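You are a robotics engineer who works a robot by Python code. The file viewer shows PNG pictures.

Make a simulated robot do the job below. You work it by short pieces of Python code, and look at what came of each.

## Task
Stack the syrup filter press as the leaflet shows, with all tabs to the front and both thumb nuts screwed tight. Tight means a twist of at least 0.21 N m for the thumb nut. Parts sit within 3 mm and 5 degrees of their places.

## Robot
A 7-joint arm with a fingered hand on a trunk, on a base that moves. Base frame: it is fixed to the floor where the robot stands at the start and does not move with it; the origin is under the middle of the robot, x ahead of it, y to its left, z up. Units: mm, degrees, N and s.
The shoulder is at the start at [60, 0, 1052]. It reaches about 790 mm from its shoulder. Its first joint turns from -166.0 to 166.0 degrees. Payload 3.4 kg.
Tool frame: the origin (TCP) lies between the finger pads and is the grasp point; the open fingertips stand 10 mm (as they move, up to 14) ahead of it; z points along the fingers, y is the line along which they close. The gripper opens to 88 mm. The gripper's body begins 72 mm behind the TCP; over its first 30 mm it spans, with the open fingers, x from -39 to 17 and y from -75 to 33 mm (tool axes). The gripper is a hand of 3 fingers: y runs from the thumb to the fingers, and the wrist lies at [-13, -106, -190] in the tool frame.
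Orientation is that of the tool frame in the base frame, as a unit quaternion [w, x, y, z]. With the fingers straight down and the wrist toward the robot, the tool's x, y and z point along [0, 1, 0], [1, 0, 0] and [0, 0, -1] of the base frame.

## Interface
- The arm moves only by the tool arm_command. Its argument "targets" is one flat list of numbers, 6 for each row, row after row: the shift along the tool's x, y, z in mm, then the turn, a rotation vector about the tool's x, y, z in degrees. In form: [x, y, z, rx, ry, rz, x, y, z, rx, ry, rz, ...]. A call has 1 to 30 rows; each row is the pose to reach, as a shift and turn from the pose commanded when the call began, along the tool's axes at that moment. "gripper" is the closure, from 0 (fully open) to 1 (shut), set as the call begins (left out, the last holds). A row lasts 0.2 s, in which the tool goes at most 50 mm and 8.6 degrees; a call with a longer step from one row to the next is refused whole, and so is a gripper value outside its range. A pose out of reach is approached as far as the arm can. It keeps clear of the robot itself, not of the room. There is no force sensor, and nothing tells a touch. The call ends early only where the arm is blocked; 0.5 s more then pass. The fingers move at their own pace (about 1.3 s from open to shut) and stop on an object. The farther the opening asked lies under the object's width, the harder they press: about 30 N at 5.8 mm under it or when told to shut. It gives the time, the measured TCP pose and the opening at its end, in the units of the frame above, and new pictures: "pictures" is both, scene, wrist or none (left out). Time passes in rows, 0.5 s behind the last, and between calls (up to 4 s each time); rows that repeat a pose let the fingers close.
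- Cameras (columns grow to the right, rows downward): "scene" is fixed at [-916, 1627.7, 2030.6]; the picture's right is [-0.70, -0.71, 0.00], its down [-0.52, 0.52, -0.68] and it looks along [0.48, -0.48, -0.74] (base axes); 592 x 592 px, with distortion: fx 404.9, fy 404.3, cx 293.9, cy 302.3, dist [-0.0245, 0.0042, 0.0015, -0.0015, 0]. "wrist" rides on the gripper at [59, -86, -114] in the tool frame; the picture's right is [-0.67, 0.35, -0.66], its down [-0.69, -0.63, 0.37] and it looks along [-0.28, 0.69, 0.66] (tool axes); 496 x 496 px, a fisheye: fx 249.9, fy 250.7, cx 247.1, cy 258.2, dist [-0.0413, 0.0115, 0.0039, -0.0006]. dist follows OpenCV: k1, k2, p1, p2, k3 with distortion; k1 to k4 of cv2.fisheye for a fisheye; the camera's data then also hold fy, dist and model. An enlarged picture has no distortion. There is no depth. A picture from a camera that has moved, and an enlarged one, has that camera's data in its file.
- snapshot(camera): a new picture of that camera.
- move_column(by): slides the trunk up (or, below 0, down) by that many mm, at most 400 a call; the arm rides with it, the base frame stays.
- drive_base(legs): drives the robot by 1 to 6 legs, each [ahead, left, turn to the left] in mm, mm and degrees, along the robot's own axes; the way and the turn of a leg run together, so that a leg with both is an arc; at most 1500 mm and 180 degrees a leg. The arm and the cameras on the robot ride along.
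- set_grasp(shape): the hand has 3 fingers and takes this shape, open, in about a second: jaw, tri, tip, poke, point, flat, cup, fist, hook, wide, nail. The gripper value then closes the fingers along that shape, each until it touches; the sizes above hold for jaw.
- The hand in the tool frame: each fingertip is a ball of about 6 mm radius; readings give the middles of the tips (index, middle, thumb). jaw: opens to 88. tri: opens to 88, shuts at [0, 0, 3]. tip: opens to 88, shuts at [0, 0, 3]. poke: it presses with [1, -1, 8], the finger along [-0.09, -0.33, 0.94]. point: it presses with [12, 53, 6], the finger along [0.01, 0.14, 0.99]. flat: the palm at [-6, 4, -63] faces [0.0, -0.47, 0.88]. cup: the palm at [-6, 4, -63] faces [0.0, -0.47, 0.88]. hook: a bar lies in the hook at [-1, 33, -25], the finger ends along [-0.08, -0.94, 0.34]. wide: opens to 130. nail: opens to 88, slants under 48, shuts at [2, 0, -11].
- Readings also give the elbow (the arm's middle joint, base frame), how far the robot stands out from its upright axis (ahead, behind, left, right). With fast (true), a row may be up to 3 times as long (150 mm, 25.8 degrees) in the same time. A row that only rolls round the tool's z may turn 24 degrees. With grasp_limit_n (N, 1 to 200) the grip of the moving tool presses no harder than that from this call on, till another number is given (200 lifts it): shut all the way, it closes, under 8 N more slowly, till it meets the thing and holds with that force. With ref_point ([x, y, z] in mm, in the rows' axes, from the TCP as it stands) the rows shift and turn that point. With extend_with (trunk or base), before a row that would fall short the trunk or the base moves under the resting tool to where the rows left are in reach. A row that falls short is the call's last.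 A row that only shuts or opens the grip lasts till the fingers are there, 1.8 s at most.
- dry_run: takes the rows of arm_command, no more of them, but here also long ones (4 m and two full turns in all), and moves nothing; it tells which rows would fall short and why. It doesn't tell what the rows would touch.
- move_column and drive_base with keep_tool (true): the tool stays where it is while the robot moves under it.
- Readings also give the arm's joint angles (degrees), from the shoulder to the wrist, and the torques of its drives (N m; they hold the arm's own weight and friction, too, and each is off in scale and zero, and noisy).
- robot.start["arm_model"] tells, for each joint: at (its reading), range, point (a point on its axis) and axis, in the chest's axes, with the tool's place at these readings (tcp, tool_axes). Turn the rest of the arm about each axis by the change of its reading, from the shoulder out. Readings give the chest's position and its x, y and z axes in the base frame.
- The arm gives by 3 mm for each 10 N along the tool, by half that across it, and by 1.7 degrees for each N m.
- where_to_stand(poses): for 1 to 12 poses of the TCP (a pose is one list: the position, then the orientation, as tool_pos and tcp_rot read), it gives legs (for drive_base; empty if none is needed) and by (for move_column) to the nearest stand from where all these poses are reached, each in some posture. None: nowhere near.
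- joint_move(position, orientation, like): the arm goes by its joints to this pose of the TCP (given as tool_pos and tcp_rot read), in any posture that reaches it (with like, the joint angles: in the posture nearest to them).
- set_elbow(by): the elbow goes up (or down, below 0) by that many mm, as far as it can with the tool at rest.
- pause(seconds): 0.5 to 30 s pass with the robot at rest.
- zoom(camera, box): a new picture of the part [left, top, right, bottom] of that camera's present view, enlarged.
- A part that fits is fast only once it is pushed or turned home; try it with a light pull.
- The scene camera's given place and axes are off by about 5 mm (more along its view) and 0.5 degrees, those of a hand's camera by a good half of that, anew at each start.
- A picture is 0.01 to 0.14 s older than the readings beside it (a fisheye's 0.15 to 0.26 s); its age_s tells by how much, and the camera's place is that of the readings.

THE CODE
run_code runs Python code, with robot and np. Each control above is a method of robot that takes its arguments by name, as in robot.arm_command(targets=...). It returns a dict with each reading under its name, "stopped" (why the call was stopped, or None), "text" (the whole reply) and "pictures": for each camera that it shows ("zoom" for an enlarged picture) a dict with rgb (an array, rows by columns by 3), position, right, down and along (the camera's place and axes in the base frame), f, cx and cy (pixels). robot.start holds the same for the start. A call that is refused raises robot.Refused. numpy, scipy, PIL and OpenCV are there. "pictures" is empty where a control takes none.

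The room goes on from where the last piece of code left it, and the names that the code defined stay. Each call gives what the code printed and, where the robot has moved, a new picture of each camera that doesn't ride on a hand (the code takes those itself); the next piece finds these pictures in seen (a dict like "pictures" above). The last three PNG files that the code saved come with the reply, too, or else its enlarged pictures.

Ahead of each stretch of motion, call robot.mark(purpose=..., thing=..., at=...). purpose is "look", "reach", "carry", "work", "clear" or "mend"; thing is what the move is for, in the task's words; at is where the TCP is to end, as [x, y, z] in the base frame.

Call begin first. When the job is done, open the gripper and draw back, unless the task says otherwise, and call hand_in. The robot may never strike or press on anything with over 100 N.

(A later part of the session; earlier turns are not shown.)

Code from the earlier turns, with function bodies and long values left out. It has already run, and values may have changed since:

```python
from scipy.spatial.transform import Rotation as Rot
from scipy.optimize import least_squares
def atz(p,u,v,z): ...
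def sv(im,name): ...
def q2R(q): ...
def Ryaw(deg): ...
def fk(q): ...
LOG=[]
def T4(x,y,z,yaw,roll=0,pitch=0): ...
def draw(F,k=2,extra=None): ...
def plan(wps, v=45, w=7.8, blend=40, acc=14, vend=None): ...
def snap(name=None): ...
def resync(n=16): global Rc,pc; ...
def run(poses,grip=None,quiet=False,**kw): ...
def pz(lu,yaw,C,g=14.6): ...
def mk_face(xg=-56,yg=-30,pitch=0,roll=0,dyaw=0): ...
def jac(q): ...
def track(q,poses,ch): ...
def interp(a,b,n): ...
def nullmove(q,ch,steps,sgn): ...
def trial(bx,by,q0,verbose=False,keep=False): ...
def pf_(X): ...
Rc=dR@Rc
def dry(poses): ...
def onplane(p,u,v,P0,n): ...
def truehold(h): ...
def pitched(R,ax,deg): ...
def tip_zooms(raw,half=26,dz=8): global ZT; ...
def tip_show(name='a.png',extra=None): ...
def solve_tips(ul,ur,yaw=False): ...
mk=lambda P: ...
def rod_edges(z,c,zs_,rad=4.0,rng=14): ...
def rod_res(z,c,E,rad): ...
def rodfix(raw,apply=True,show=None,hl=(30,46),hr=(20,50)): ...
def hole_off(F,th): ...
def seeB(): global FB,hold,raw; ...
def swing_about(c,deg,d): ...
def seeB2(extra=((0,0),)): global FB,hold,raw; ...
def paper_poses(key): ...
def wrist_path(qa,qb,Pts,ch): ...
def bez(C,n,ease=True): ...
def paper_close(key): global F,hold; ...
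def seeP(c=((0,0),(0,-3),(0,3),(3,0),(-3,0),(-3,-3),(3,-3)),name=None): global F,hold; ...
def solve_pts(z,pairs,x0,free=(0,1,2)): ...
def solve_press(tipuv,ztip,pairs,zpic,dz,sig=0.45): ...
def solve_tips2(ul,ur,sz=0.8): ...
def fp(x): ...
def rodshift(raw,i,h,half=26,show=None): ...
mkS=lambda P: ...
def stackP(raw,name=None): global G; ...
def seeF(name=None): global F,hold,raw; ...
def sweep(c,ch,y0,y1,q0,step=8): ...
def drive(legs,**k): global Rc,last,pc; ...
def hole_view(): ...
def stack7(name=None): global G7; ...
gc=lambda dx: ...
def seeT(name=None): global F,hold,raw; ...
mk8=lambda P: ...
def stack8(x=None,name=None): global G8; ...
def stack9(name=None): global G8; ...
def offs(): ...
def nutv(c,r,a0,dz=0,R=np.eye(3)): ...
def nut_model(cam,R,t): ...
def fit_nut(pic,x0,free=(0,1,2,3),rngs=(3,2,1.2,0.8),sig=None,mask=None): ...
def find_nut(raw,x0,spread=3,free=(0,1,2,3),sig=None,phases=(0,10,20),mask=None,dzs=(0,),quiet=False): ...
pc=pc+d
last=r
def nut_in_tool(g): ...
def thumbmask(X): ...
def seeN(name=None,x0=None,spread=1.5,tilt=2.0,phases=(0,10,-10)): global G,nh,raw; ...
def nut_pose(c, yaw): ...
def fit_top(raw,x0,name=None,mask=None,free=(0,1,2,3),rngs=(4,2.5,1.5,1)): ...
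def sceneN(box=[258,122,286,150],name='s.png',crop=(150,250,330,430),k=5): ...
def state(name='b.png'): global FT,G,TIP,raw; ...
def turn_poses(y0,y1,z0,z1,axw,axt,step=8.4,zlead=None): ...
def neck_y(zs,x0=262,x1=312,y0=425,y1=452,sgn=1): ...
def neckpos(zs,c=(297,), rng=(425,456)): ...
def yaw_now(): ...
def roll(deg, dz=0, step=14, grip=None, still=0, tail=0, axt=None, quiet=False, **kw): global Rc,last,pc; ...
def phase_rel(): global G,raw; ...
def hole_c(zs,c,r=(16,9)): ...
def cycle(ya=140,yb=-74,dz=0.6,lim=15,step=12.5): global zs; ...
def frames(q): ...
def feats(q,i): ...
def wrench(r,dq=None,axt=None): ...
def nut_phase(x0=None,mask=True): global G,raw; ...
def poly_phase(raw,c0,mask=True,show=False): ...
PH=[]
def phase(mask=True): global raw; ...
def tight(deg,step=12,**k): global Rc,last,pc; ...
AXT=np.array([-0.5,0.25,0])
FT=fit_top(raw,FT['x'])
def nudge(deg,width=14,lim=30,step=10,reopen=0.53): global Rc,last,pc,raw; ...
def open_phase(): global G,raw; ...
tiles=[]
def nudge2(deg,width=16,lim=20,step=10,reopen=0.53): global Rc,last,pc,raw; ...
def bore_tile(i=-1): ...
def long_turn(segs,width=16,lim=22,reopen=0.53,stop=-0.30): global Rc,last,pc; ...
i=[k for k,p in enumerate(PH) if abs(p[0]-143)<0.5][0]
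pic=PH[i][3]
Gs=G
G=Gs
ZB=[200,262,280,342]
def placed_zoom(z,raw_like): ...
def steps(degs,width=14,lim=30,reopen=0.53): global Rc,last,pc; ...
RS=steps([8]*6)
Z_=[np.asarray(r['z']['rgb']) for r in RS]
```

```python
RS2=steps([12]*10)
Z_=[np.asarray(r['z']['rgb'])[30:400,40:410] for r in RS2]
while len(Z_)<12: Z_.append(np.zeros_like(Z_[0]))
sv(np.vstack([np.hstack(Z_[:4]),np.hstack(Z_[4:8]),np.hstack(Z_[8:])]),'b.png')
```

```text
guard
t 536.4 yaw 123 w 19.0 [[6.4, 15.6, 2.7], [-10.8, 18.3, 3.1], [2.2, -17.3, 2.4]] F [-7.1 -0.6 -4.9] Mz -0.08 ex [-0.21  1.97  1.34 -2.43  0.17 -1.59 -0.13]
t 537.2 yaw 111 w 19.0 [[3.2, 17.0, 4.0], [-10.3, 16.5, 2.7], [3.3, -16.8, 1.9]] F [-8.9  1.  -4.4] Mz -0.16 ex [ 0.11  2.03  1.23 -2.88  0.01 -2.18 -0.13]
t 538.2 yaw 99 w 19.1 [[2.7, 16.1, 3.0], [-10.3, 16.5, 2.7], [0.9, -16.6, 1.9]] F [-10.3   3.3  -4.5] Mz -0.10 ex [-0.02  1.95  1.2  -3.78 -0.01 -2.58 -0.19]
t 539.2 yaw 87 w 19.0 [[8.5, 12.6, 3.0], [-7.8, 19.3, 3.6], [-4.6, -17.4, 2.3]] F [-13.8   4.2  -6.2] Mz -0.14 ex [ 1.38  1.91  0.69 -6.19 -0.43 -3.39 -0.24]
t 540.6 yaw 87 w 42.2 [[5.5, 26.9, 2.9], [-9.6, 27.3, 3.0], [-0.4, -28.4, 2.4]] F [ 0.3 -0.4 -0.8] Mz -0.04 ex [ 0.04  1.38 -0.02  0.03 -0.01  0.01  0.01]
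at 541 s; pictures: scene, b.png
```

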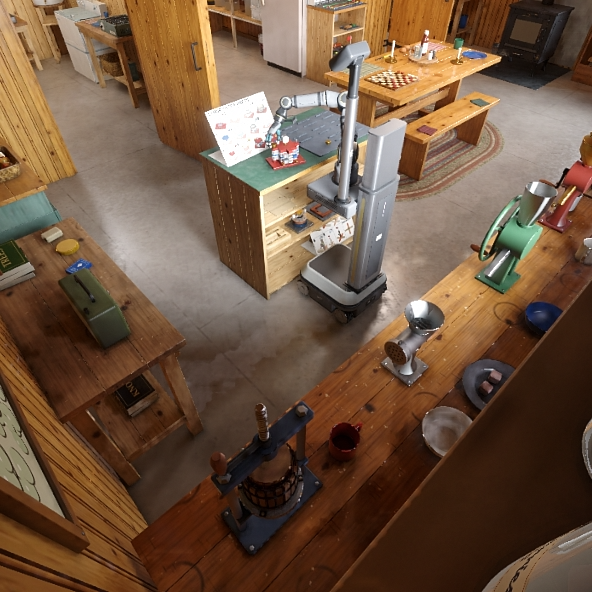

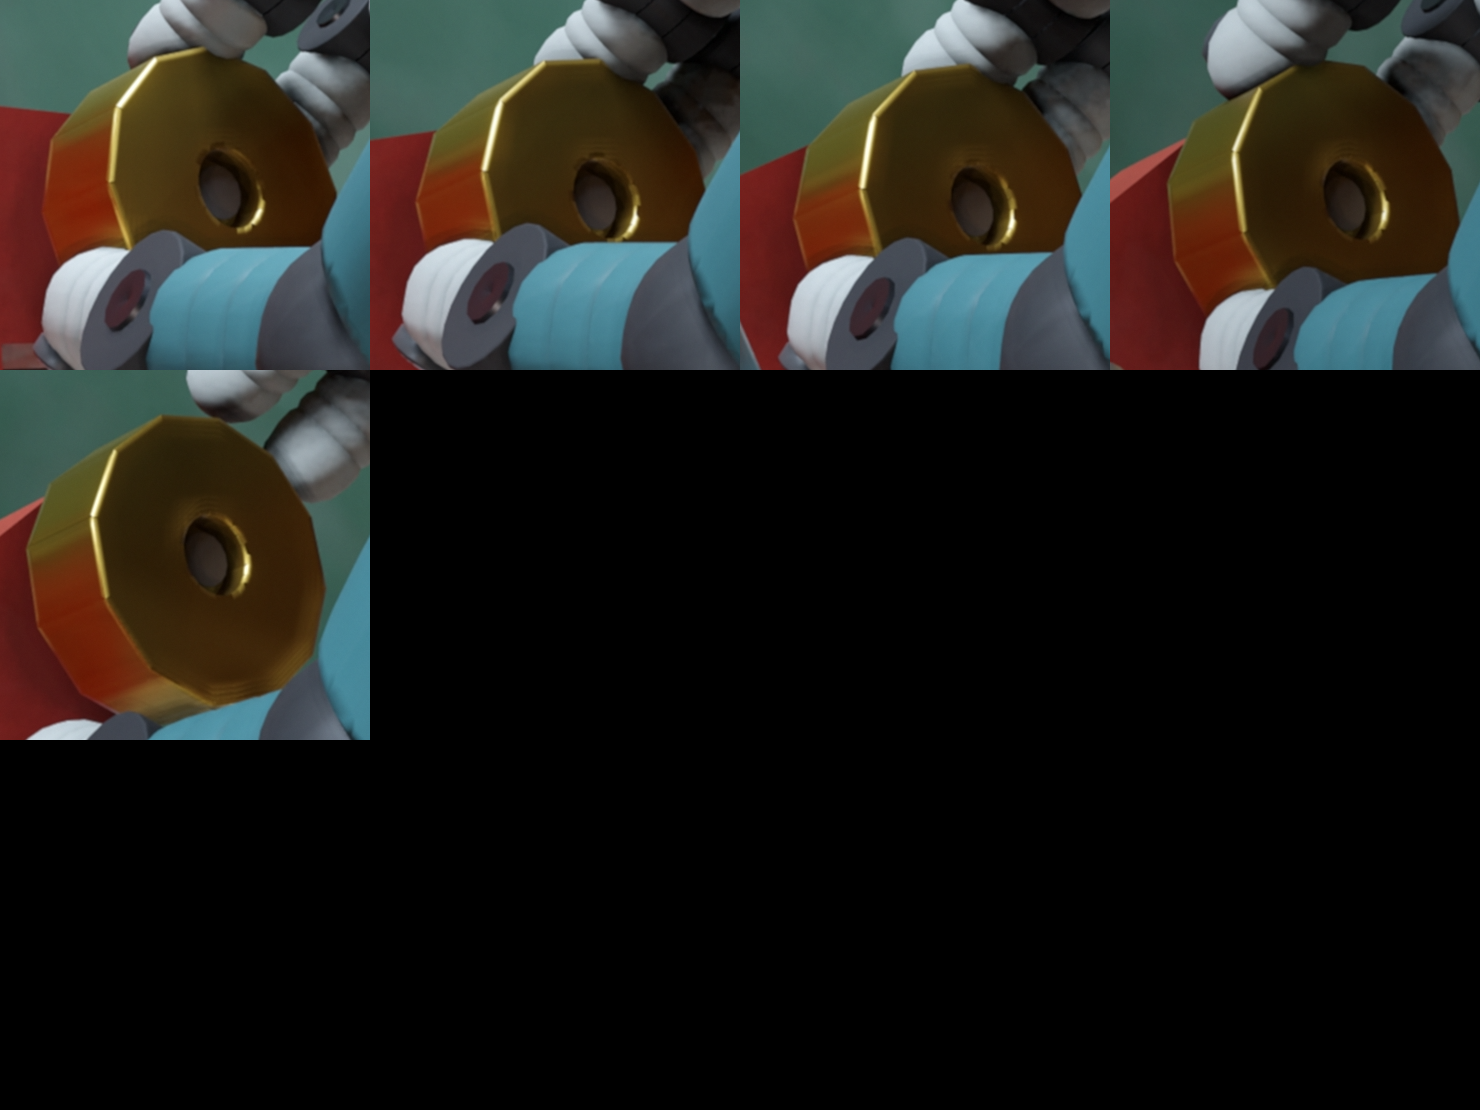

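```python
open_phase(); nt=nut_in_tool(G)[0]; base=last
def force(r,b=None):
    # pure force at the thumb tip, in tool axes
    q=np.array(r['joint angles']); fr=frames(q); P,R,_=fk(q); c=P+R@np.array(r['fingertips'][2])
    ex=wrench(r)[2]-(0 if b is None else wrench(b)[2]); A=np.array([np.cross(a,(c-p)/1000) for p,a,_ in fr]); w=1/np.array([0.3,0.5,0.25,0.35,0.06,0.08,0.03])
    return R.T@np.linalg.lstsq(A*w[:,None],ex*w,rcond=None)[0]
robot.mark(purpose='look',thing='first thumb nut',at=[float(v) for v in pc+Rc@[0,10,0]])
AX0=pc+Rc@np.array([nt[0]+0.8,0.25,0]); 
p1=pc+Rc@np.array([nt[0]+0.8,10.0,0]); run([(p1,Rc)]*2,quiet=True); print(last['fingertips'],force(last,base).round(1))
zz=[np.asarray(robot.zoom(camera='wrist',box=[195,270,285,360])['pictures']['zoom']['rgb'])]; sv(zz[0],'b.png')
```

```text
yaw 87.0 phase 13.2 / 5.2 in tool [-0.8  1.6 -2.3] 37 [-0.4  0.9 -2.9] 0.95
[[5.5, 26.9, 2.9], [-9.6, 27.3, 3.0], [0.0, -29.1, 2.2]] [-0.3  1.7  0.3]
at 544 s; pictures: scene, b.png
```

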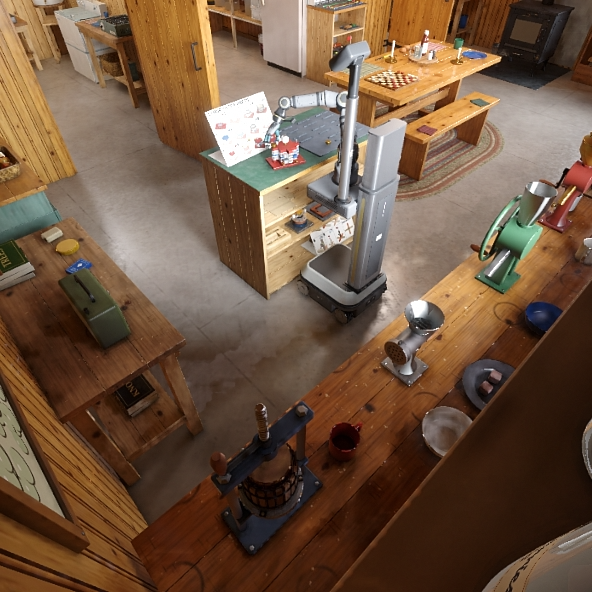

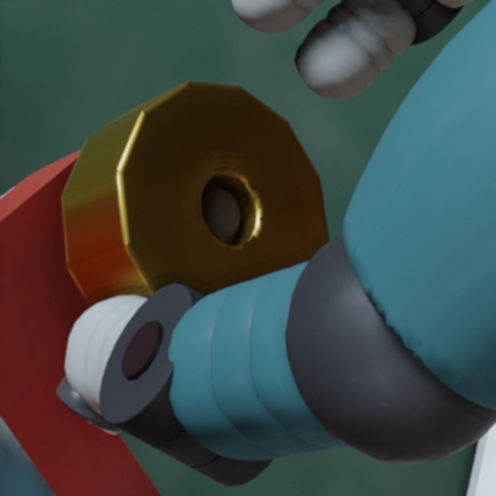

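```python
p1=pc+Rc@np.array([0,5.0,0]); run([(p1,Rc)]*2,quiet=True); f=force(last,base); print(last['fingertips'],f.round(1))
zz=[np.asarray(robot.zoom(camera='wrist',box=[195,275,285,365])['pictures']['zoom']['rgb'])]; TR=[last]
axt=np.r_[(Rc.T@(AX0-pc))[:2],0]; print(axt)
if 3<f[1]<11:
    for k in range(4):
        r=robot.arm_command(targets=[0,0,0,0,0,5.,0,0,0,0,0,10.],ref_point=[float(v) for v in axt]); LOG.append(r); last=r; TR.append(r)
        a=pc+Rc@axt; Rc=Rc@Rot.from_euler('z',10,degrees=True).as_matrix(); pc=a-Rc@axt
        zz.append(np.asarray(robot.zoom(camera='wrist',box=[195,275,285,365])['pictures']['zoom']['rgb'])); f=force(r,base); print(yaw_now(),r['fingertips'][2],f.round(1))
        if np.hypot(*f[:2])>12: break
while len(zz)<6: zz.append(np.zeros_like(zz[0]))
sv(np.vstack([np.hstack(zz[:3]),np.hstack(zz[3:])]),'b.png')
```

```text
[[5.5, 26.9, 2.9], [-9.6, 27.3, 3.0], [0.0, -30.7, 2.7]] [-1.3  6.1  2.8]
[  0.   -14.75   0.  ]
77.00000000000001 [-1.2, -29.9, 3.5] [-0.1 10.9  4.7]
67.00000000000001 [-2.2, -28.0, 1.8] [ 1.9 13.3  5.4]
at 547 s; pictures: scene, b.png
```

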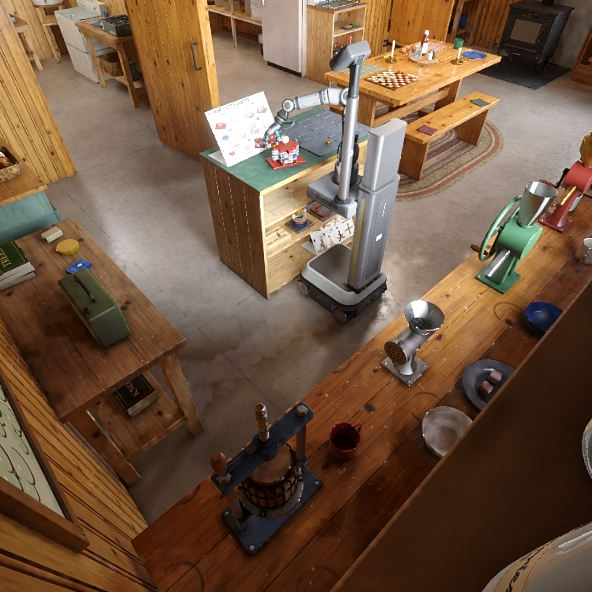

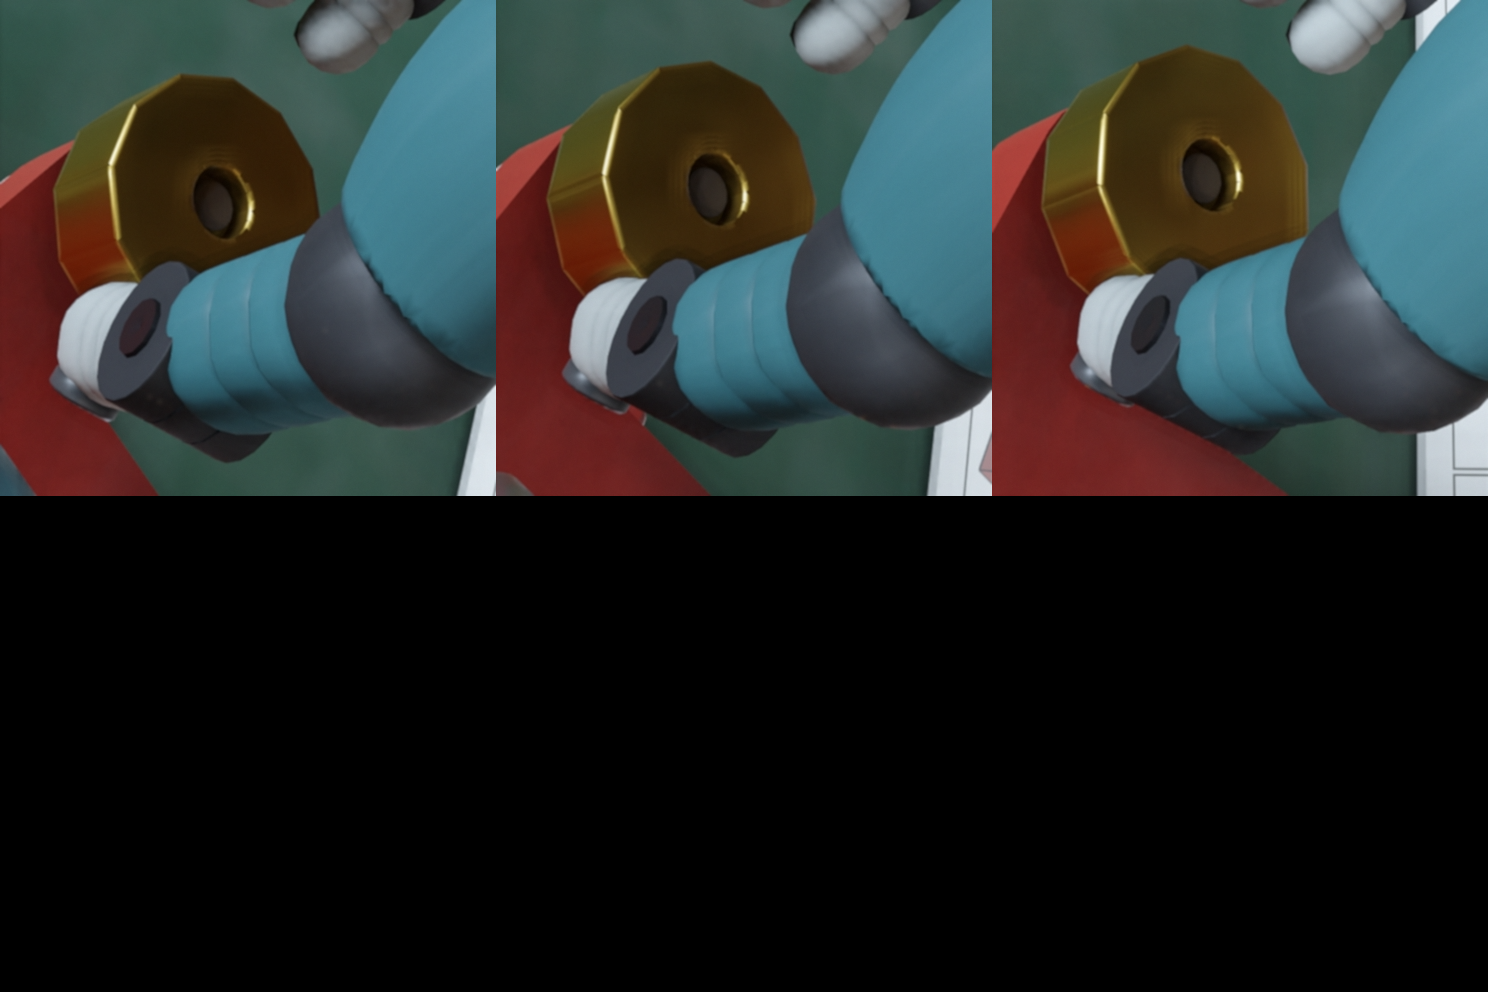

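```python
zlast=robot.zoom(camera='wrist',box=[195,275,285,365])['pictures']['zoom']; rawh=snap(); pch,Rch=pc.copy(),Rc.copy()
p1=pc+Rc@np.array([0,-13.0,0]); run([(pc+Rc@np.array([0,-7.0,0]),Rc),(p1,Rc),(p1,Rc)],quiet=True); print(last['fingertips'],force(last,base).round(1))
for r in TR: print(force(r,last).round(1),r['tool_pos'])
raw=snap(); FT=fit_top(raw,FT['x']); R,t=T4(*FT['x']); print('hole in tool',Rc.T@(t+R@[0,68,0]-pc))
c=t+R@[0,68,18.8]; ph2,o,al,im,pic=poly_phase(raw,c,False); print(ph2,o,al); sv(im,'b.png')
```

```text
[[5.5, 26.9, 2.9], [-9.6, 27.3, 3.0], [2.2, -20.9, 2.8]] [1.7 5.2 2.6]
[-2.   1.5  1.5] [694.6, 237.7, 982.8]
[-1.3  6.   2.8] [697.5, 235.4, 981.9]
[0.2 8.3 3. ] [699.8, 234.2, 981.7]
plate [670.54 164.38 964.27 -19.73   0.     0.  ] n 89 rms 0.11 bias 0.12
hole in tool [ 1.46  0.32 16.35]
29.032679949609832 [ 0.86 -0.26 -2.45] [(np.float64(0.9), np.float64(29.0)), (np.float64(0.9), np.float64(29.0)), (np.float64(0.9), np.float64(29.0)), (np.float64(0.9), np.float64(29.3))]
at 548 s; pictures: scene, b.png
```

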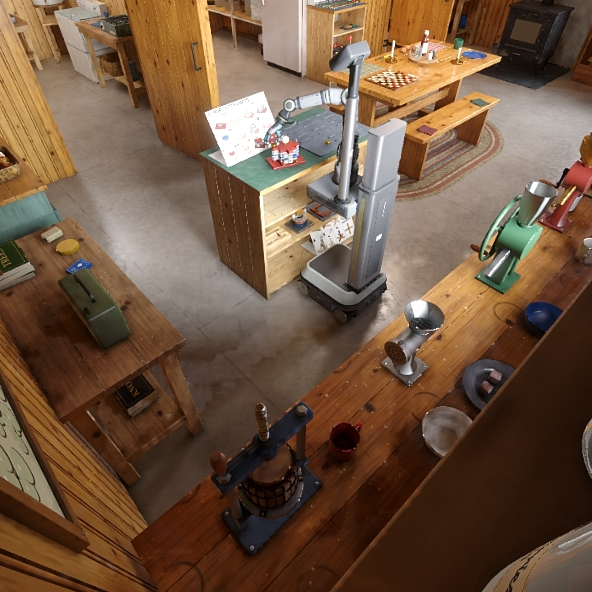

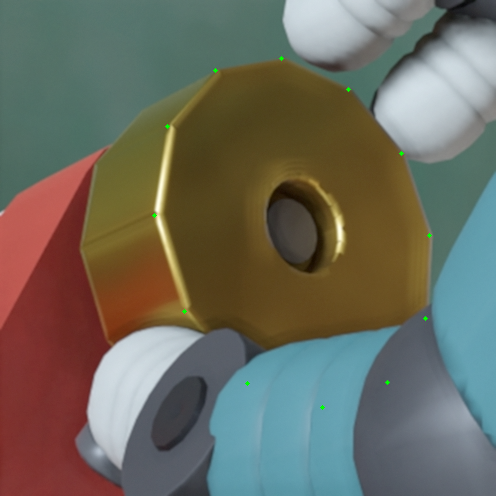

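```python
run([(pc+Rc@np.array([2.2,-2.2,0]),Rc)]*2,grip=0.48,quiet=True); print(last['fingertips']); base=last
open_phase(); FT=fit_top(raw,FT['x']); R,t=T4(*FT['x']); print('hole in tool',Rc.T@(t+R@[0,68,0]-pc)); sv(PH[-1][2],'b.png')
```

```text
[[4.7, 27.9, 2.6], [-9.0, 28.3, 2.8], [0.1, -28.8, 1.4]]
  yaw 67.0 phase 6.9 / 8.1 in tool [-2.1  2.5 -3.5] 34 [-2.2  2.4 -3.2] 0.92
plate [671.43 164.4  965.47 -19.7    0.     0.  ] n 84 rms 0.14 bias 0.12
hole in tool [-1.52  2.89 15.16]
at 550 s; pictures: scene, b.png
```

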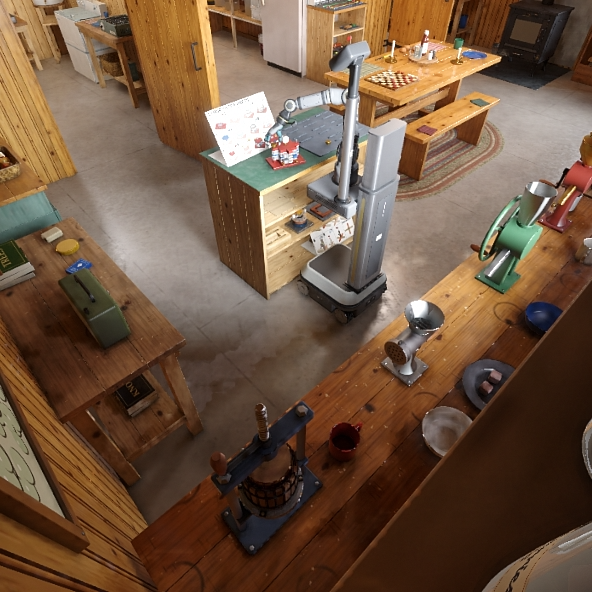

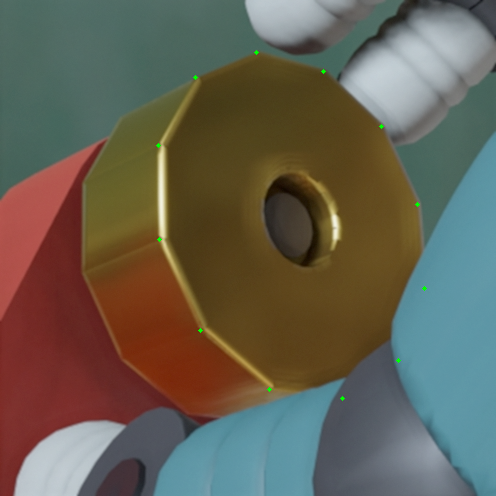

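```python
AXT=np.array([-1.0,0.4,0])
robot.mark(purpose='work',thing='first thumb nut',at=[float(v) for v in pc])
RS3=steps([12]*9,width=14,lim=12)
Z_=[np.asarray(r['z']['rgb'])[30:400,40:410] for r in RS3]
while len(Z_)<12: Z_.append(np.zeros_like(Z_[0]))
sv(np.vstack([np.hstack(Z_[:4]),np.hstack(Z_[4:8]),np.hstack(Z_[8:])]),'b.png')
```

```text
t 551.6 yaw 55 w 24.7 [[4.0, 18.0, 3.2], [-9.5, 18.7, 3.4], [-1.4, -19.6, 2.9]] F [ 0.6 -0.6 -1.4] Mz -0.14 ex [ 0.31  1.35  0.3  -0.14  0.14 -0.07  0.09]
t 552.4 yaw 43 w 25.1 [[4.0, 18.0, 3.2], [-9.5, 18.7, 3.4], [-1.4, -19.6, 2.9]] F [1.1 0.4 2.1] Mz -0.13 ex [0.04 1.28 0.33 0.91 0.12 0.17 0.08]
t 553.1 yaw 31 w 25.2 [[4.0, 18.0, 3.2], [-9.3, 18.7, 3.3], [-0.4, -18.3, 1.5]] F [ 2.1 -1.1  3.6] Mz -0.08 ex [-0.8   1.02  0.56  1.76  0.16  0.69  0.07]
t 553.9 yaw 19 w 25.3 [[4.0, 18.0, 3.2], [-9.1, 18.2, 2.9], [0.9, -17.8, 1.6]] F [ 1.4 -1.   2.2] Mz -0.12 ex [-0.41  0.97  0.64  0.93  0.15  0.42  0.08]
t 554.9 yaw 7 w 25.3 [[5.1, 18.7, 3.1], [-9.1, 18.2, 2.9], [0.9, -17.8, 1.6]] F [ 1.9 -0.8  0.4] Mz -0.11 ex [-1.    0.63  0.77 -0.09  0.19  0.05  0.09]
t 555.9 yaw -5 w 23.6 [[5.1, 18.7, 3.1], [-9.8, 19.6, 4.1], [0.9, -17.8, 1.6]] F [-0.1 -2.6  1.9] Mz -0.14 ex [-0.7   1.    0.41  1.28  0.21  0.56  0.02]
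t 556.9 yaw -17 w 23.6 [[5.1, 18.7, 3.1], [-9.8, 19.6, 4.1], [0.9, -17.8, 1.6]] F [-1.1 -3.3  0.5] Mz -0.15 ex [-0.85  0.65  0.45  0.92  0.3   0.59  0.01]
t 558.1 yaw -29 w 24.4 [[5.1, 18.7, 3.1], [-8.8, 19.1, 3.8], [0.2, -17.8, 1.5]] F [-1.8 -2.9  2.7] Mz -0.09 ex [-1.3   0.99  0.41  2.05  0.33  0.6  -0.04]
t 559.2 yaw -41 w 24.4 [[5.1, 18.7, 3.1], [-8.6, 17.1, 4.1], [1.0, -17.6, 1.4]] F [-3.1 -0.6  2. ] Mz -0.10 ex [ 0.59  0.69 -0.05  1.58  0.25  0.77 -0.04]
t 560.8 yaw -41 w 40.7 [[4.7, 25.0, 3.2], [-9.4, 26.0, 3.0], [-0.2, -27.1, 2.3]] F [0.2 0.2 0.6] Mz 0.01 ex [ 0.01  0.31 -0.03  0.04  0.01 -0.02 -0.01]
at 561 s; pictures: scene, b.png
```

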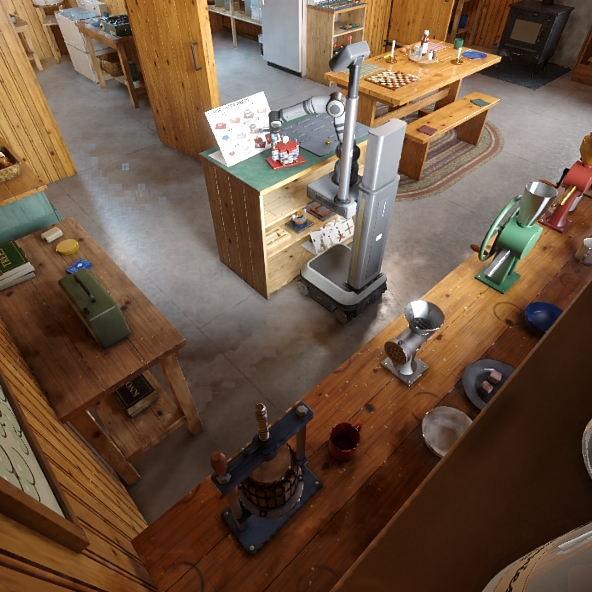

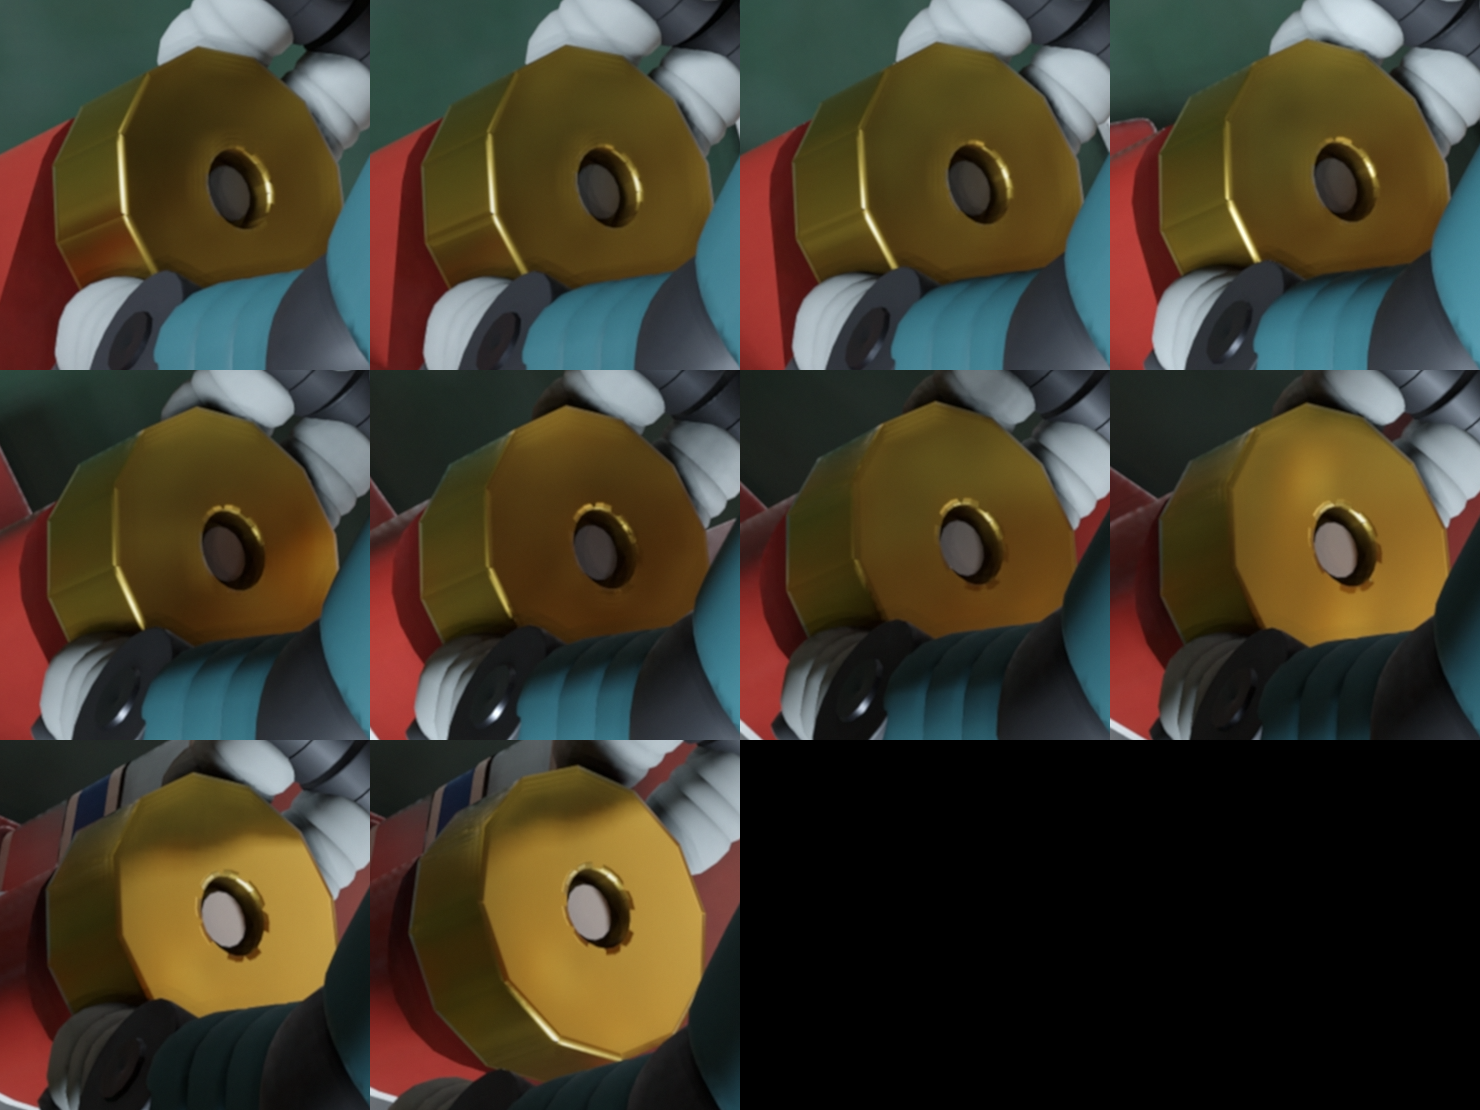

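```python
open_phase()
# refit the gravity model with all free-hand readings
D=[];prev=None
for r in LOG:
    if 'joint torques' in r and 'joint angles' in r:
        q=np.array(r['joint angles']); dq=(q-prev) if prev is not None else q*0; r['dq']=dq; D.append((q,np.array(r['joint torques']),r['grip_width'],r['clock'],dq)); prev=q
GM=[];res=[]
for i in range(7):
    A=np.array([np.r_[feats(d[0],i),np.tanh(d[4][i]/0.5)] for d in D]); y=np.array([d[1][i] for d in D]); w=np.array([1.0 if d[2]>33 and not 543<d[3]<549 else (0.3 if d[3]<354 else 0) for d in D])
    sc=[0.4,0.4,0.2,0.35,0.05,0.1,0.03][i]
    s=least_squares(lambda v:np.r_[w*(A@v-y)/sc,0.05*v],np.zeros(A.shape[1]),loss='cauchy'); GM.append(s.x); m=(w==1)&(np.array([d[3] for d in D])>330); e=(A@s.x-y)[m]
    print(i+1,'zero %.2f fric %.3f'%(s.x[0],s.x[-1]),'sd %.3f'%e.std(),m.sum())
def wr(r,sm=0.1,SD=np.array([0.35,0.4,0.15,0.35,0.05,0.08,0.03])):
    q=np.array(r['joint angles']); fr=frames(q); P,R,_=fk(q); c=P+R@np.array([-1,0,3.]); dq=r['dq']
    ex=np.array([r['joint torques'][i]-np.r_[feats(q,i),np.tanh(dq[i]/0.5)]@GM[i] for i in range(7)])
    A=np.array([np.r_[R.T@np.cross(a,(c-p)/1000),R.T@a] for p,a,_ in fr])
    Aw=np.r_[A/SD[:,None],np.diag([1/15,1/15,1/15,1/sm,1/sm,1/2])]; b=np.r_[ex/SD,np.zeros(6)]; x=np.linalg.lstsq(Aw,b,rcond=None)[0]; C=np.linalg.inv(Aw.T@Aw)
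    return x,np.sqrt(C[5,5]),np.linalg.norm(Aw@x-b)
for r in LOG:
    if r['clock']>354 and 'dq' in r:
        x,s,e=wr(r,0.02); x2,s2,e2=wr(r,0.3); R=q2R(r['tcp_rot'])
        print('%.1f yaw %4.0f w %4.1f'%(r['clock'],np.degrees(np.arctan2(R[1,1],R[0,1])),r['grip_width']),'F',x[:3].round(1),'Mz %.2f+-%.2f (%.1f)'%(x[5],s,e),'| loose M',x2[3:].round(2),'+-%.2f'%s2)
```

```text
yaw -41.0 phase 4.7 / 7.5 in tool [ 0.2  2.5 -4.8] 30 [-0.7  4.  -2.9] 0.76
1 zero -0.25 fric 0.113 sd 0.354 28
2 zero 0.05 fric 0.070 sd 0.248 28
3 zero 0.32 fric 0.018 sd 0.099 28
4 zero 0.77 fric 0.074 sd 0.243 28
5 zero -0.08 fric 0.013 sd 0.041 28
6 zero -0.10 fric 0.043 sd 0.068 28
7 zero -0.03 fric 0.006 sd 0.029 28
354.7 yaw  125 w 23.1 F [-1.7 -2.  -1.1] Mz 0.01+-0.04 (0.6) | loose M [ 0.03 -0.01  0.02] +-0.13
357.6 yaw   35 w 23.1 F [-1.2  0.7  3.1] Mz 0.06+-0.04 (1.8) | loose M [-0.22 -0.    0.07] +-0.12
360.9 yaw  -70 w 23.2 F [-1.1 -0.8  3.2] Mz 0.07+-0.04 (0.5) | loose M [-0.02 -0.02  0.09] +-0.15
365.6 yaw  135 w 44.5 F [ 0.1 -0.  -0.3] Mz -0.04+-0.04 (1.2) | loose M [-0.05  0.09 -0.08] +-0.13
371.0 yaw  -70 w 23.1 F [ 2.7 -1.  -0.3] Mz -0.06+-0.04 (2.0) | loose M [ 0.04 -0.22  0.05] +-0.15
375.8 yaw  140 w 45.0 F [-0.2 -0.3 -0. ] Mz -0.01+-0.04 (2.5) | loose M [ 0.22 -0.14  0.06] +-0.12
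381.5 yaw  -74 w 22.3 F [-1.6 -0.3 -1.2] Mz 0.10+-0.04 (3.1) | loose M [-0.1  -0.34  0.3 ] +-0.15
386.2 yaw  140 w 45.2 F [ 0.  -0.1 -0.3] Mz -0.05+-0.04 (1.3) | loose M [-0.1   0.09 -0.09] +-0.12
392.0 yaw  -74 w 21.5 F [ 0.7 -2.  -2. ] Mz 0.06+-0.04 (2.8) | loose M [-0.09 -0.32  0.24] +-0.15
396.9 yaw  140 w 43.3 F [-0.6 -0.3 -0.4] Mz 0.00+-0.04 (1.6) | loose M [ 0.06 -0.16  0.08] +-0.12
402.3 yaw  -74 w 22.5 F [3.  0.1 0.3] Mz 0.04+-0.04 (3.3) | loose M [-0.07 -0.34  0.23] +-0.15
407.0 yaw  140 w 44.6 F [ 0.2  0.1 -0.1] Mz -0.02+-0.04 (1.4) | loose M [-0.1   0.09 -0.06] +-0.12
412.7 yaw  -74 w 24.0 F [-1.4  0.1 -0.7] Mz 0.07+-0.04 (2.4) | loose M [-0.05 -0.27  0.22] +-0.15
417.6 yaw  140 w 43.6 F [-0.1  0.1 -0.5] Mz 0.05+-0.04 (1.6) | loose M [-0.18  0.01  0.05] +-0.12
422.9 yaw  -74 w 16.6 F [-6.3 -0.  -0.9] Mz 0.13+-0.04 (1.8) | loose M [-0.1  -0.18  0.24] +-0.15
426.7 yaw   37 w 44.5 F [ 0.3 -0.5 -0.3] Mz -0.02+-0.04 (2.9) | loose M [ 0.28  0.11 -0.09] +-0.12
429.4 yaw   13 w 18.1 F [-3.3 -3.9 -0.3] Mz 0.06+-0.04 (4.1) | loose M [ 0.3   0.2  -0.11] +-0.10
430.9 yaw  -17 w 18.1 F [-2.4 -1.   1.2] Mz 0.06+-0.04 (0.8) | loose M [-0.08  0.    0.07] +-0.11
432.4 yaw  -45 w 17.9 F [-5.6 -3.3 -2.1] Mz 0.12+-0.04 (2.1) | loose M [-0.03 -0.02  0.14] +-0.14
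437.3 yaw  -73 w 17.6 F [-2.9 -1.4  1.4] Mz 0.09+-0.04 (1.0) | loose M [-0.01  0.04  0.08] +-0.15
450.9 yaw  134 w 44.7 F [0.3 0.2 0.1] Mz 0.01+-0.04 (0.9) | loose M [ 0.05  0.09 -0.03] +-0.13
455.2 yaw  116 w 19.4 F [-5.4 -2.1  1.1] Mz 0.11+-0.04 (2.6) | loose M [0.31 0.02 0.1 ] +-0.14
456.1 yaw  102 w 19.4 F [-4.7 -0.4  0.8] Mz 0.08+-0.04 (2.3) | loose M [ 0.27 -0.01  0.08] +-0.14
458.6 yaw   88 w 19.4 F [-4.2 -2.   0.2] Mz 0.08+-0.04 (1.4) | loose M [ 0.12 -0.01  0.08] +-0.15
460.4 yaw   48 w 17.9 F [-4.7  2.2 -0.8] Mz 0.04+-0.04 (2.8) | loose M [ 0.31 -0.1   0.1 ] +-0.13
463.7 yaw    8 w 17.9 F [-6.5  0.5 -1.9] Mz 0.06+-0.04 (5.2) | loose M [ 0.36  0.04 -0.01] +-0.10
466.6 yaw  -32 w  0.3 F [-17.5  -7.9  -2.9] Mz 0.08+-0.04 (5.2) | loose M [-0.28 -0.2   0.24] +-0.13
469.7 yaw  -72 w  0.1 F [-13.8   0.8  -5.3] Mz 0.05+-0.04 (3.9) | loose M [-0.34  0.13  0.02] +-0.15
478.4 yaw  -72 w 46.1 F [0.2 0.  0.2] Mz 0.01+-0.04 (0.4) | loose M [-0.03 -0.01  0.02] +-0.15
481.5 yaw  -50 w 46.1 F [-0.4 -0.2  0.1] Mz 0.05+-0.04 (1.4) | loose M [ 0.08 -0.08  0.08] +-0.14
484.7 yaw  135 w 46.4 F [0.1 0.  0.2] Mz -0.05+-0.04 (1.4) | loose M [ 0.01  0.17 -0.14] +-0.14
485.4 yaw  135 w 46.4 F [-0.1  0.2 -0.4] Mz 0.04+-0.04 (1.5) | loose M [-0.01 -0.17  0.13] +-0.14
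487.4 yaw  108 w 20.9 F [-1.9  1.1  0.9] Mz 0.02+-0.04 (0.6) | loose M [-0.03 -0.01  0.03] +-0.14
488.7 yaw  108 w 41.5 F [ 0.  -0.1  0.1] Mz -0.01+-0.04 (0.2) | loose M [ 0.    0.02 -0.02] +-0.14
494.3 yaw   33 w 22.3 F [ 1.   1.4 -5.9] Mz 0.02+-0.04 (4.6) | loose M [ 0.4   0.14 -0.09] +-0.11
496.6 yaw   33 w 40.9 F [0.2 2.  2.7] Mz -0.04+-0.04 (2.4) | loose M [ 0.18  0.16 -0.16] +-0.11
501.5 yaw  143 w 41.4 F [-0.5  0.3  0.5] Mz -0.01+-0.04 (0.7) | loose M [ 0.07 -0.02  0.  ] +-0.13
503.7 yaw   93 w 23.0 F [-2.7  0.3 -0.6] Mz 0.09+-0.04 (1.5) | loose M [-0.17 -0.06  0.12] +-0.14
505.6 yaw   48 w 23.2 F [-0.7 -2.5 -1.9] Mz 0.01+-0.04 (2.0) | loose M [-0.11 -0.15  0.12] +-0.11
508.4 yaw   -7 w 18.4 F [-3.9  0.4 -1.9] Mz 0.10+-0.04 (3.1) | loose M [ 0.25 -0.12  0.14] +-0.11
510.6 yaw  -60 w 15.0 F [ 5.6 -0.5  4.7] Mz -0.06+-0.04 (1.6) | loose M [ 0.14  0.09 -0.12] +-0.15
512.0 yaw  -60 w 40.3 F [-0.1  0.1  0.1] Mz 0.01+-0.04 (0.4) | loose M [ 0.04  0.   -0.  ] +-0.15
520.0 yaw  -10 w 41.2 F [0.1 0.3 0.4] Mz 0.06+-0.04 (1.4) | loose M [-0.16  0.09  0.02] +-0.11
522.1 yaw  -18 w 20.8 F [-0.3 -0.1 -2.3] Mz -0.02+-0.04 (1.2) | loose M [-0.11  0.05 -0.04] +-0.12
522.8 yaw  -26 w 20.1 F [-3.5 -1.7 -2.3] Mz 0.08+-0.04 (1.8) | loose M [-0.05 -0.14  0.16] +-0.13
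523.4 yaw  -34 w 19.9 F [-3.6 -1.1 -4.1] Mz 0.09+-0.04 (1.7) | loose M [ 0.1  -0.16  0.17] +-0.13
525.0 yaw  -42 w 17.7 F [ 7.5  1.2 -5.6] Mz 0.02+-0.04 (5.2) | loose M [ 0.52 -0.26  0.1 ] +-0.14
525.8 yaw  -50 w 18.2 F [ 8.3  0.5 -2.7] Mz 0.02+-0.04 (4.6) | loose M [ 0.36 -0.39  0.19] +-0.14
526.5 yaw  -58 w 18.3 F [ 8.9  0.6 -2.1] Mz -0.03+-0.04 (5.1) | loose M [ 0.33 -0.47  0.18] +-0.15
528.4 yaw  -58 w 41.2 F [ 0.4  0.2 -0.1] Mz 0.04+-0.04 (2.5) | loose M [-0.03  0.27 -0.11] +-0.15
534.0 yaw  135 w 41.3 F [-0.1  0.1 -0.7] Mz 0.06+-0.04 (0.8) | loose M [-0.02 -0.09  0.1 ] +-0.14
536.4 yaw  123 w 19.0 F [-6.8  0.1 -3.3] Mz 0.08+-0.04 (2.5) | loose M [-0.21  0.17 -0.01] +-0.14
537.2 yaw  111 w 19.0 F [-8.9  1.6 -3. ] Mz 0.15+-0.04 (2.2) | loose M [-0.2   0.06  0.12] +-0.15
538.2 yaw   99 w 19.1 F [-10.2   4.   -3.1] Mz 0.10+-0.04 (3.1) | loose M [-0.23  0.2  -0.02] +-0.14
539.2 yaw   87 w 19.0 F [-13.5   5.1  -4.8] Mz 0.15+-0.04 (4.7) | loose M [-0.33  0.34 -0.05] +-0.14
540.6 yaw   87 w 42.2 F [ 0.1 -0.2 -0.2] Mz 0.01+-0.04 (0.4) | loose M [ 0.   -0.04  0.03] +-0.14
543.6 yaw   87 w 42.9 F [-0.2  1.3 -0.1] Mz 0.01+-0.04 (0.7) | loose M [ 0.02 -0.08  0.05] +-0.14
544.6 yaw   87 w 45.8 F [-1.4  5.9  2.3] Mz 0.00+-0.04 (1.9) | loose M [ 0.2   0.04 -0.02] +-0.14
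545.6 yaw   77 w 42.7 F [-0.4 10.7  4. ] Mz 0.09+-0.04 (4.7) | loose M [ 0.5  -0.02  0.12] +-0.13
546.6 yaw   67 w 41.7 F [ 1.5 13.1  4.9] Mz 0.14+-0.04 (5.8) | loose M [0.65 0.04 0.13] +-0.12
547.8 yaw   67 w 37.4 F [1.5 4.9 1.9] Mz 0.08+-0.04 (3.8) | loose M [ 0.42 -0.06  0.13] +-0.12
549.5 yaw   67 w 44.7 F [-0.2  1.   1.1] Mz -0.04+-0.04 (1.0) | loose M [ 0.11  0.05 -0.07] +-0.12
551.6 yaw   55 w 24.7 F [ 0.6 -0.8 -2. ] Mz 0.07+-0.04 (1.2) | loose M [-0.04 -0.1   0.14] +-0.12
552.4 yaw   43 w 25.1 F [ 1.2 -0.5  0.8] Mz 0.04+-0.04 (2.1) | loose M [-0.04 -0.2   0.18] +-0.12
553.1 yaw   31 w 25.2 F [ 2.  -2.8  1.8] Mz 0.03+-0.04 (1.6) | loose M [ 0.02 -0.19  0.16] +-0.11
553.9 yaw   19 w 25.3 F [ 1.2 -2.3  0.4] Mz 0.05+-0.04 (2.2) | loose M [-0.04 -0.26  0.24] +-0.10
554.9 yaw    7 w 25.3 F [ 1.3 -1.8 -1. ] Mz 0.05+-0.04 (2.1) | loose M [-0.03 -0.22  0.19] +-0.10
555.9 yaw   -5 w 23.6 F [-0.8 -3.2  0.3] Mz 0.07+-0.04 (2.8) | loose M [-0.21 -0.21  0.22] +-0.10
556.9 yaw  -17 w 23.6 F [-1.6 -3.6 -0.7] Mz 0.09+-0.04 (2.0) | loose M [-0.15 -0.12  0.18] +-0.12
558.1 yaw  -29 w 24.4 F [-2.1 -2.4  1.3] Mz 0.03+-0.04 (4.3) | loose M [-0.41  0.06  0.05] +-0.13
559.2 yaw  -41 w 24.4 F [-3.1 -0.8  1.2] Mz 0.08+-0.04 (1.6) | loose M [-0.11  0.03  0.07] +-0.14
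560.8 yaw  -41 w 40.7 F [0.1 0.1 0.2] Mz -0.01+-0.04 (0.2) | loose M [ 0.02 -0.03 -0.  ] +-0.14
at 566 s; pictures: 1735_zoom.png, 1736_zoom.png
```

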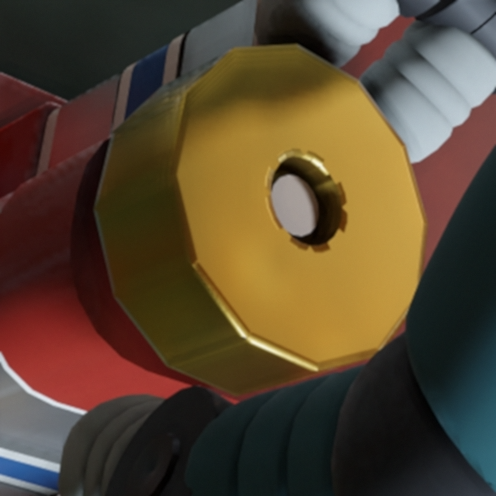

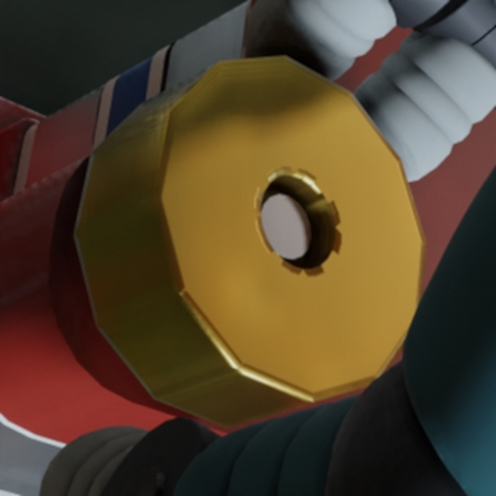

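```python
AXL=pc+Rc@AXT; print('left axis',AXL)
N2=np.array([638.8,-160.5,887.0]); Rg=Ryaw(-4); NT=np.array([-1.6,1.7,-2.0]); pg=N2-Rg@NT
wl=[(np.r_[pc[:2],1048],Rc),(np.array([660,40,1045.]),Ryaw(-22)),(pg+[0,0,60],Rg),(pg+[0,0,22],Rg,14)]
ps=plan(wl,v=42,acc=12,blend=[18,70,25]); print(dry(ps),[p.round(0).tolist() for p,R in ps])
robot.mark(purpose='clear',thing='first thumb nut',at=[float(v) for v in wl[0][0]])
robot.mark(purpose='reach',thing='second thumb nut',at=[float(v) for v in pg])
run(ps+ps[-1:],grip=0.48); raw=snap('a.png'); g=find_nut(raw,[*N2,26],spread=2,free=(0,1,2,3)); print('in tool',nut_in_tool(g)[0],last['elbow']); sv(draw(g,1),'b.png')
```

```text
left axis [692.9  226.33 980.62]
every row is in reach [[693.0, 227.0, 992.0], [693.0, 227.0, 1014.0], [692.0, 221.0, 1045.0], [685.0, 182.0, 1047.0], [678.0, 142.0, 1047.0], [671.0, 103.0, 1046.0], [665.0, 63.0, 1042.0], [659.0, 25.0, 1033.0], [654.0, -12.0, 1018.0], [650.0, -48.0, 1001.0], [646.0, -84.0, 983.0], [642.0, -119.0, 965.0], [638.0, -148.0, 949.0], [637.0, -159.0, 930.0], [637.0, -159.0, 916.0], [637.0, -159.0, 907.0]]
t 569.3 pos [636.2, -159.6, 907.6] yaw -4.30 z-axis [0.0001, 0.0028, -1.0] grip 44.2 stop None
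   tips [[5.3, 28.2, 3.1], [-10.4, 27.6, 3.5], [0.4, -29.3, 1.6]] q [-58.2, -66.4, -79.9, 127.8, -73.7, 46.9, 14.3] tq [0.18, 4.64, 4.04, -1.95, -0.14, -0.57, 0.02]
   meas-cmd [-1.02 -0.81  0.6 ] [ 0.16 -0.01 -0.3 ] rows 17
nut [ 640.96 -161.42  885.35   55.66    0.      0.  ] n 41 rms 0.15 bias 0.00
in tool [-2.37  3.92 21.65] [218.7, -166.7, 1122.0]
at 569 s; pictures: scene, a.png, b.png
```

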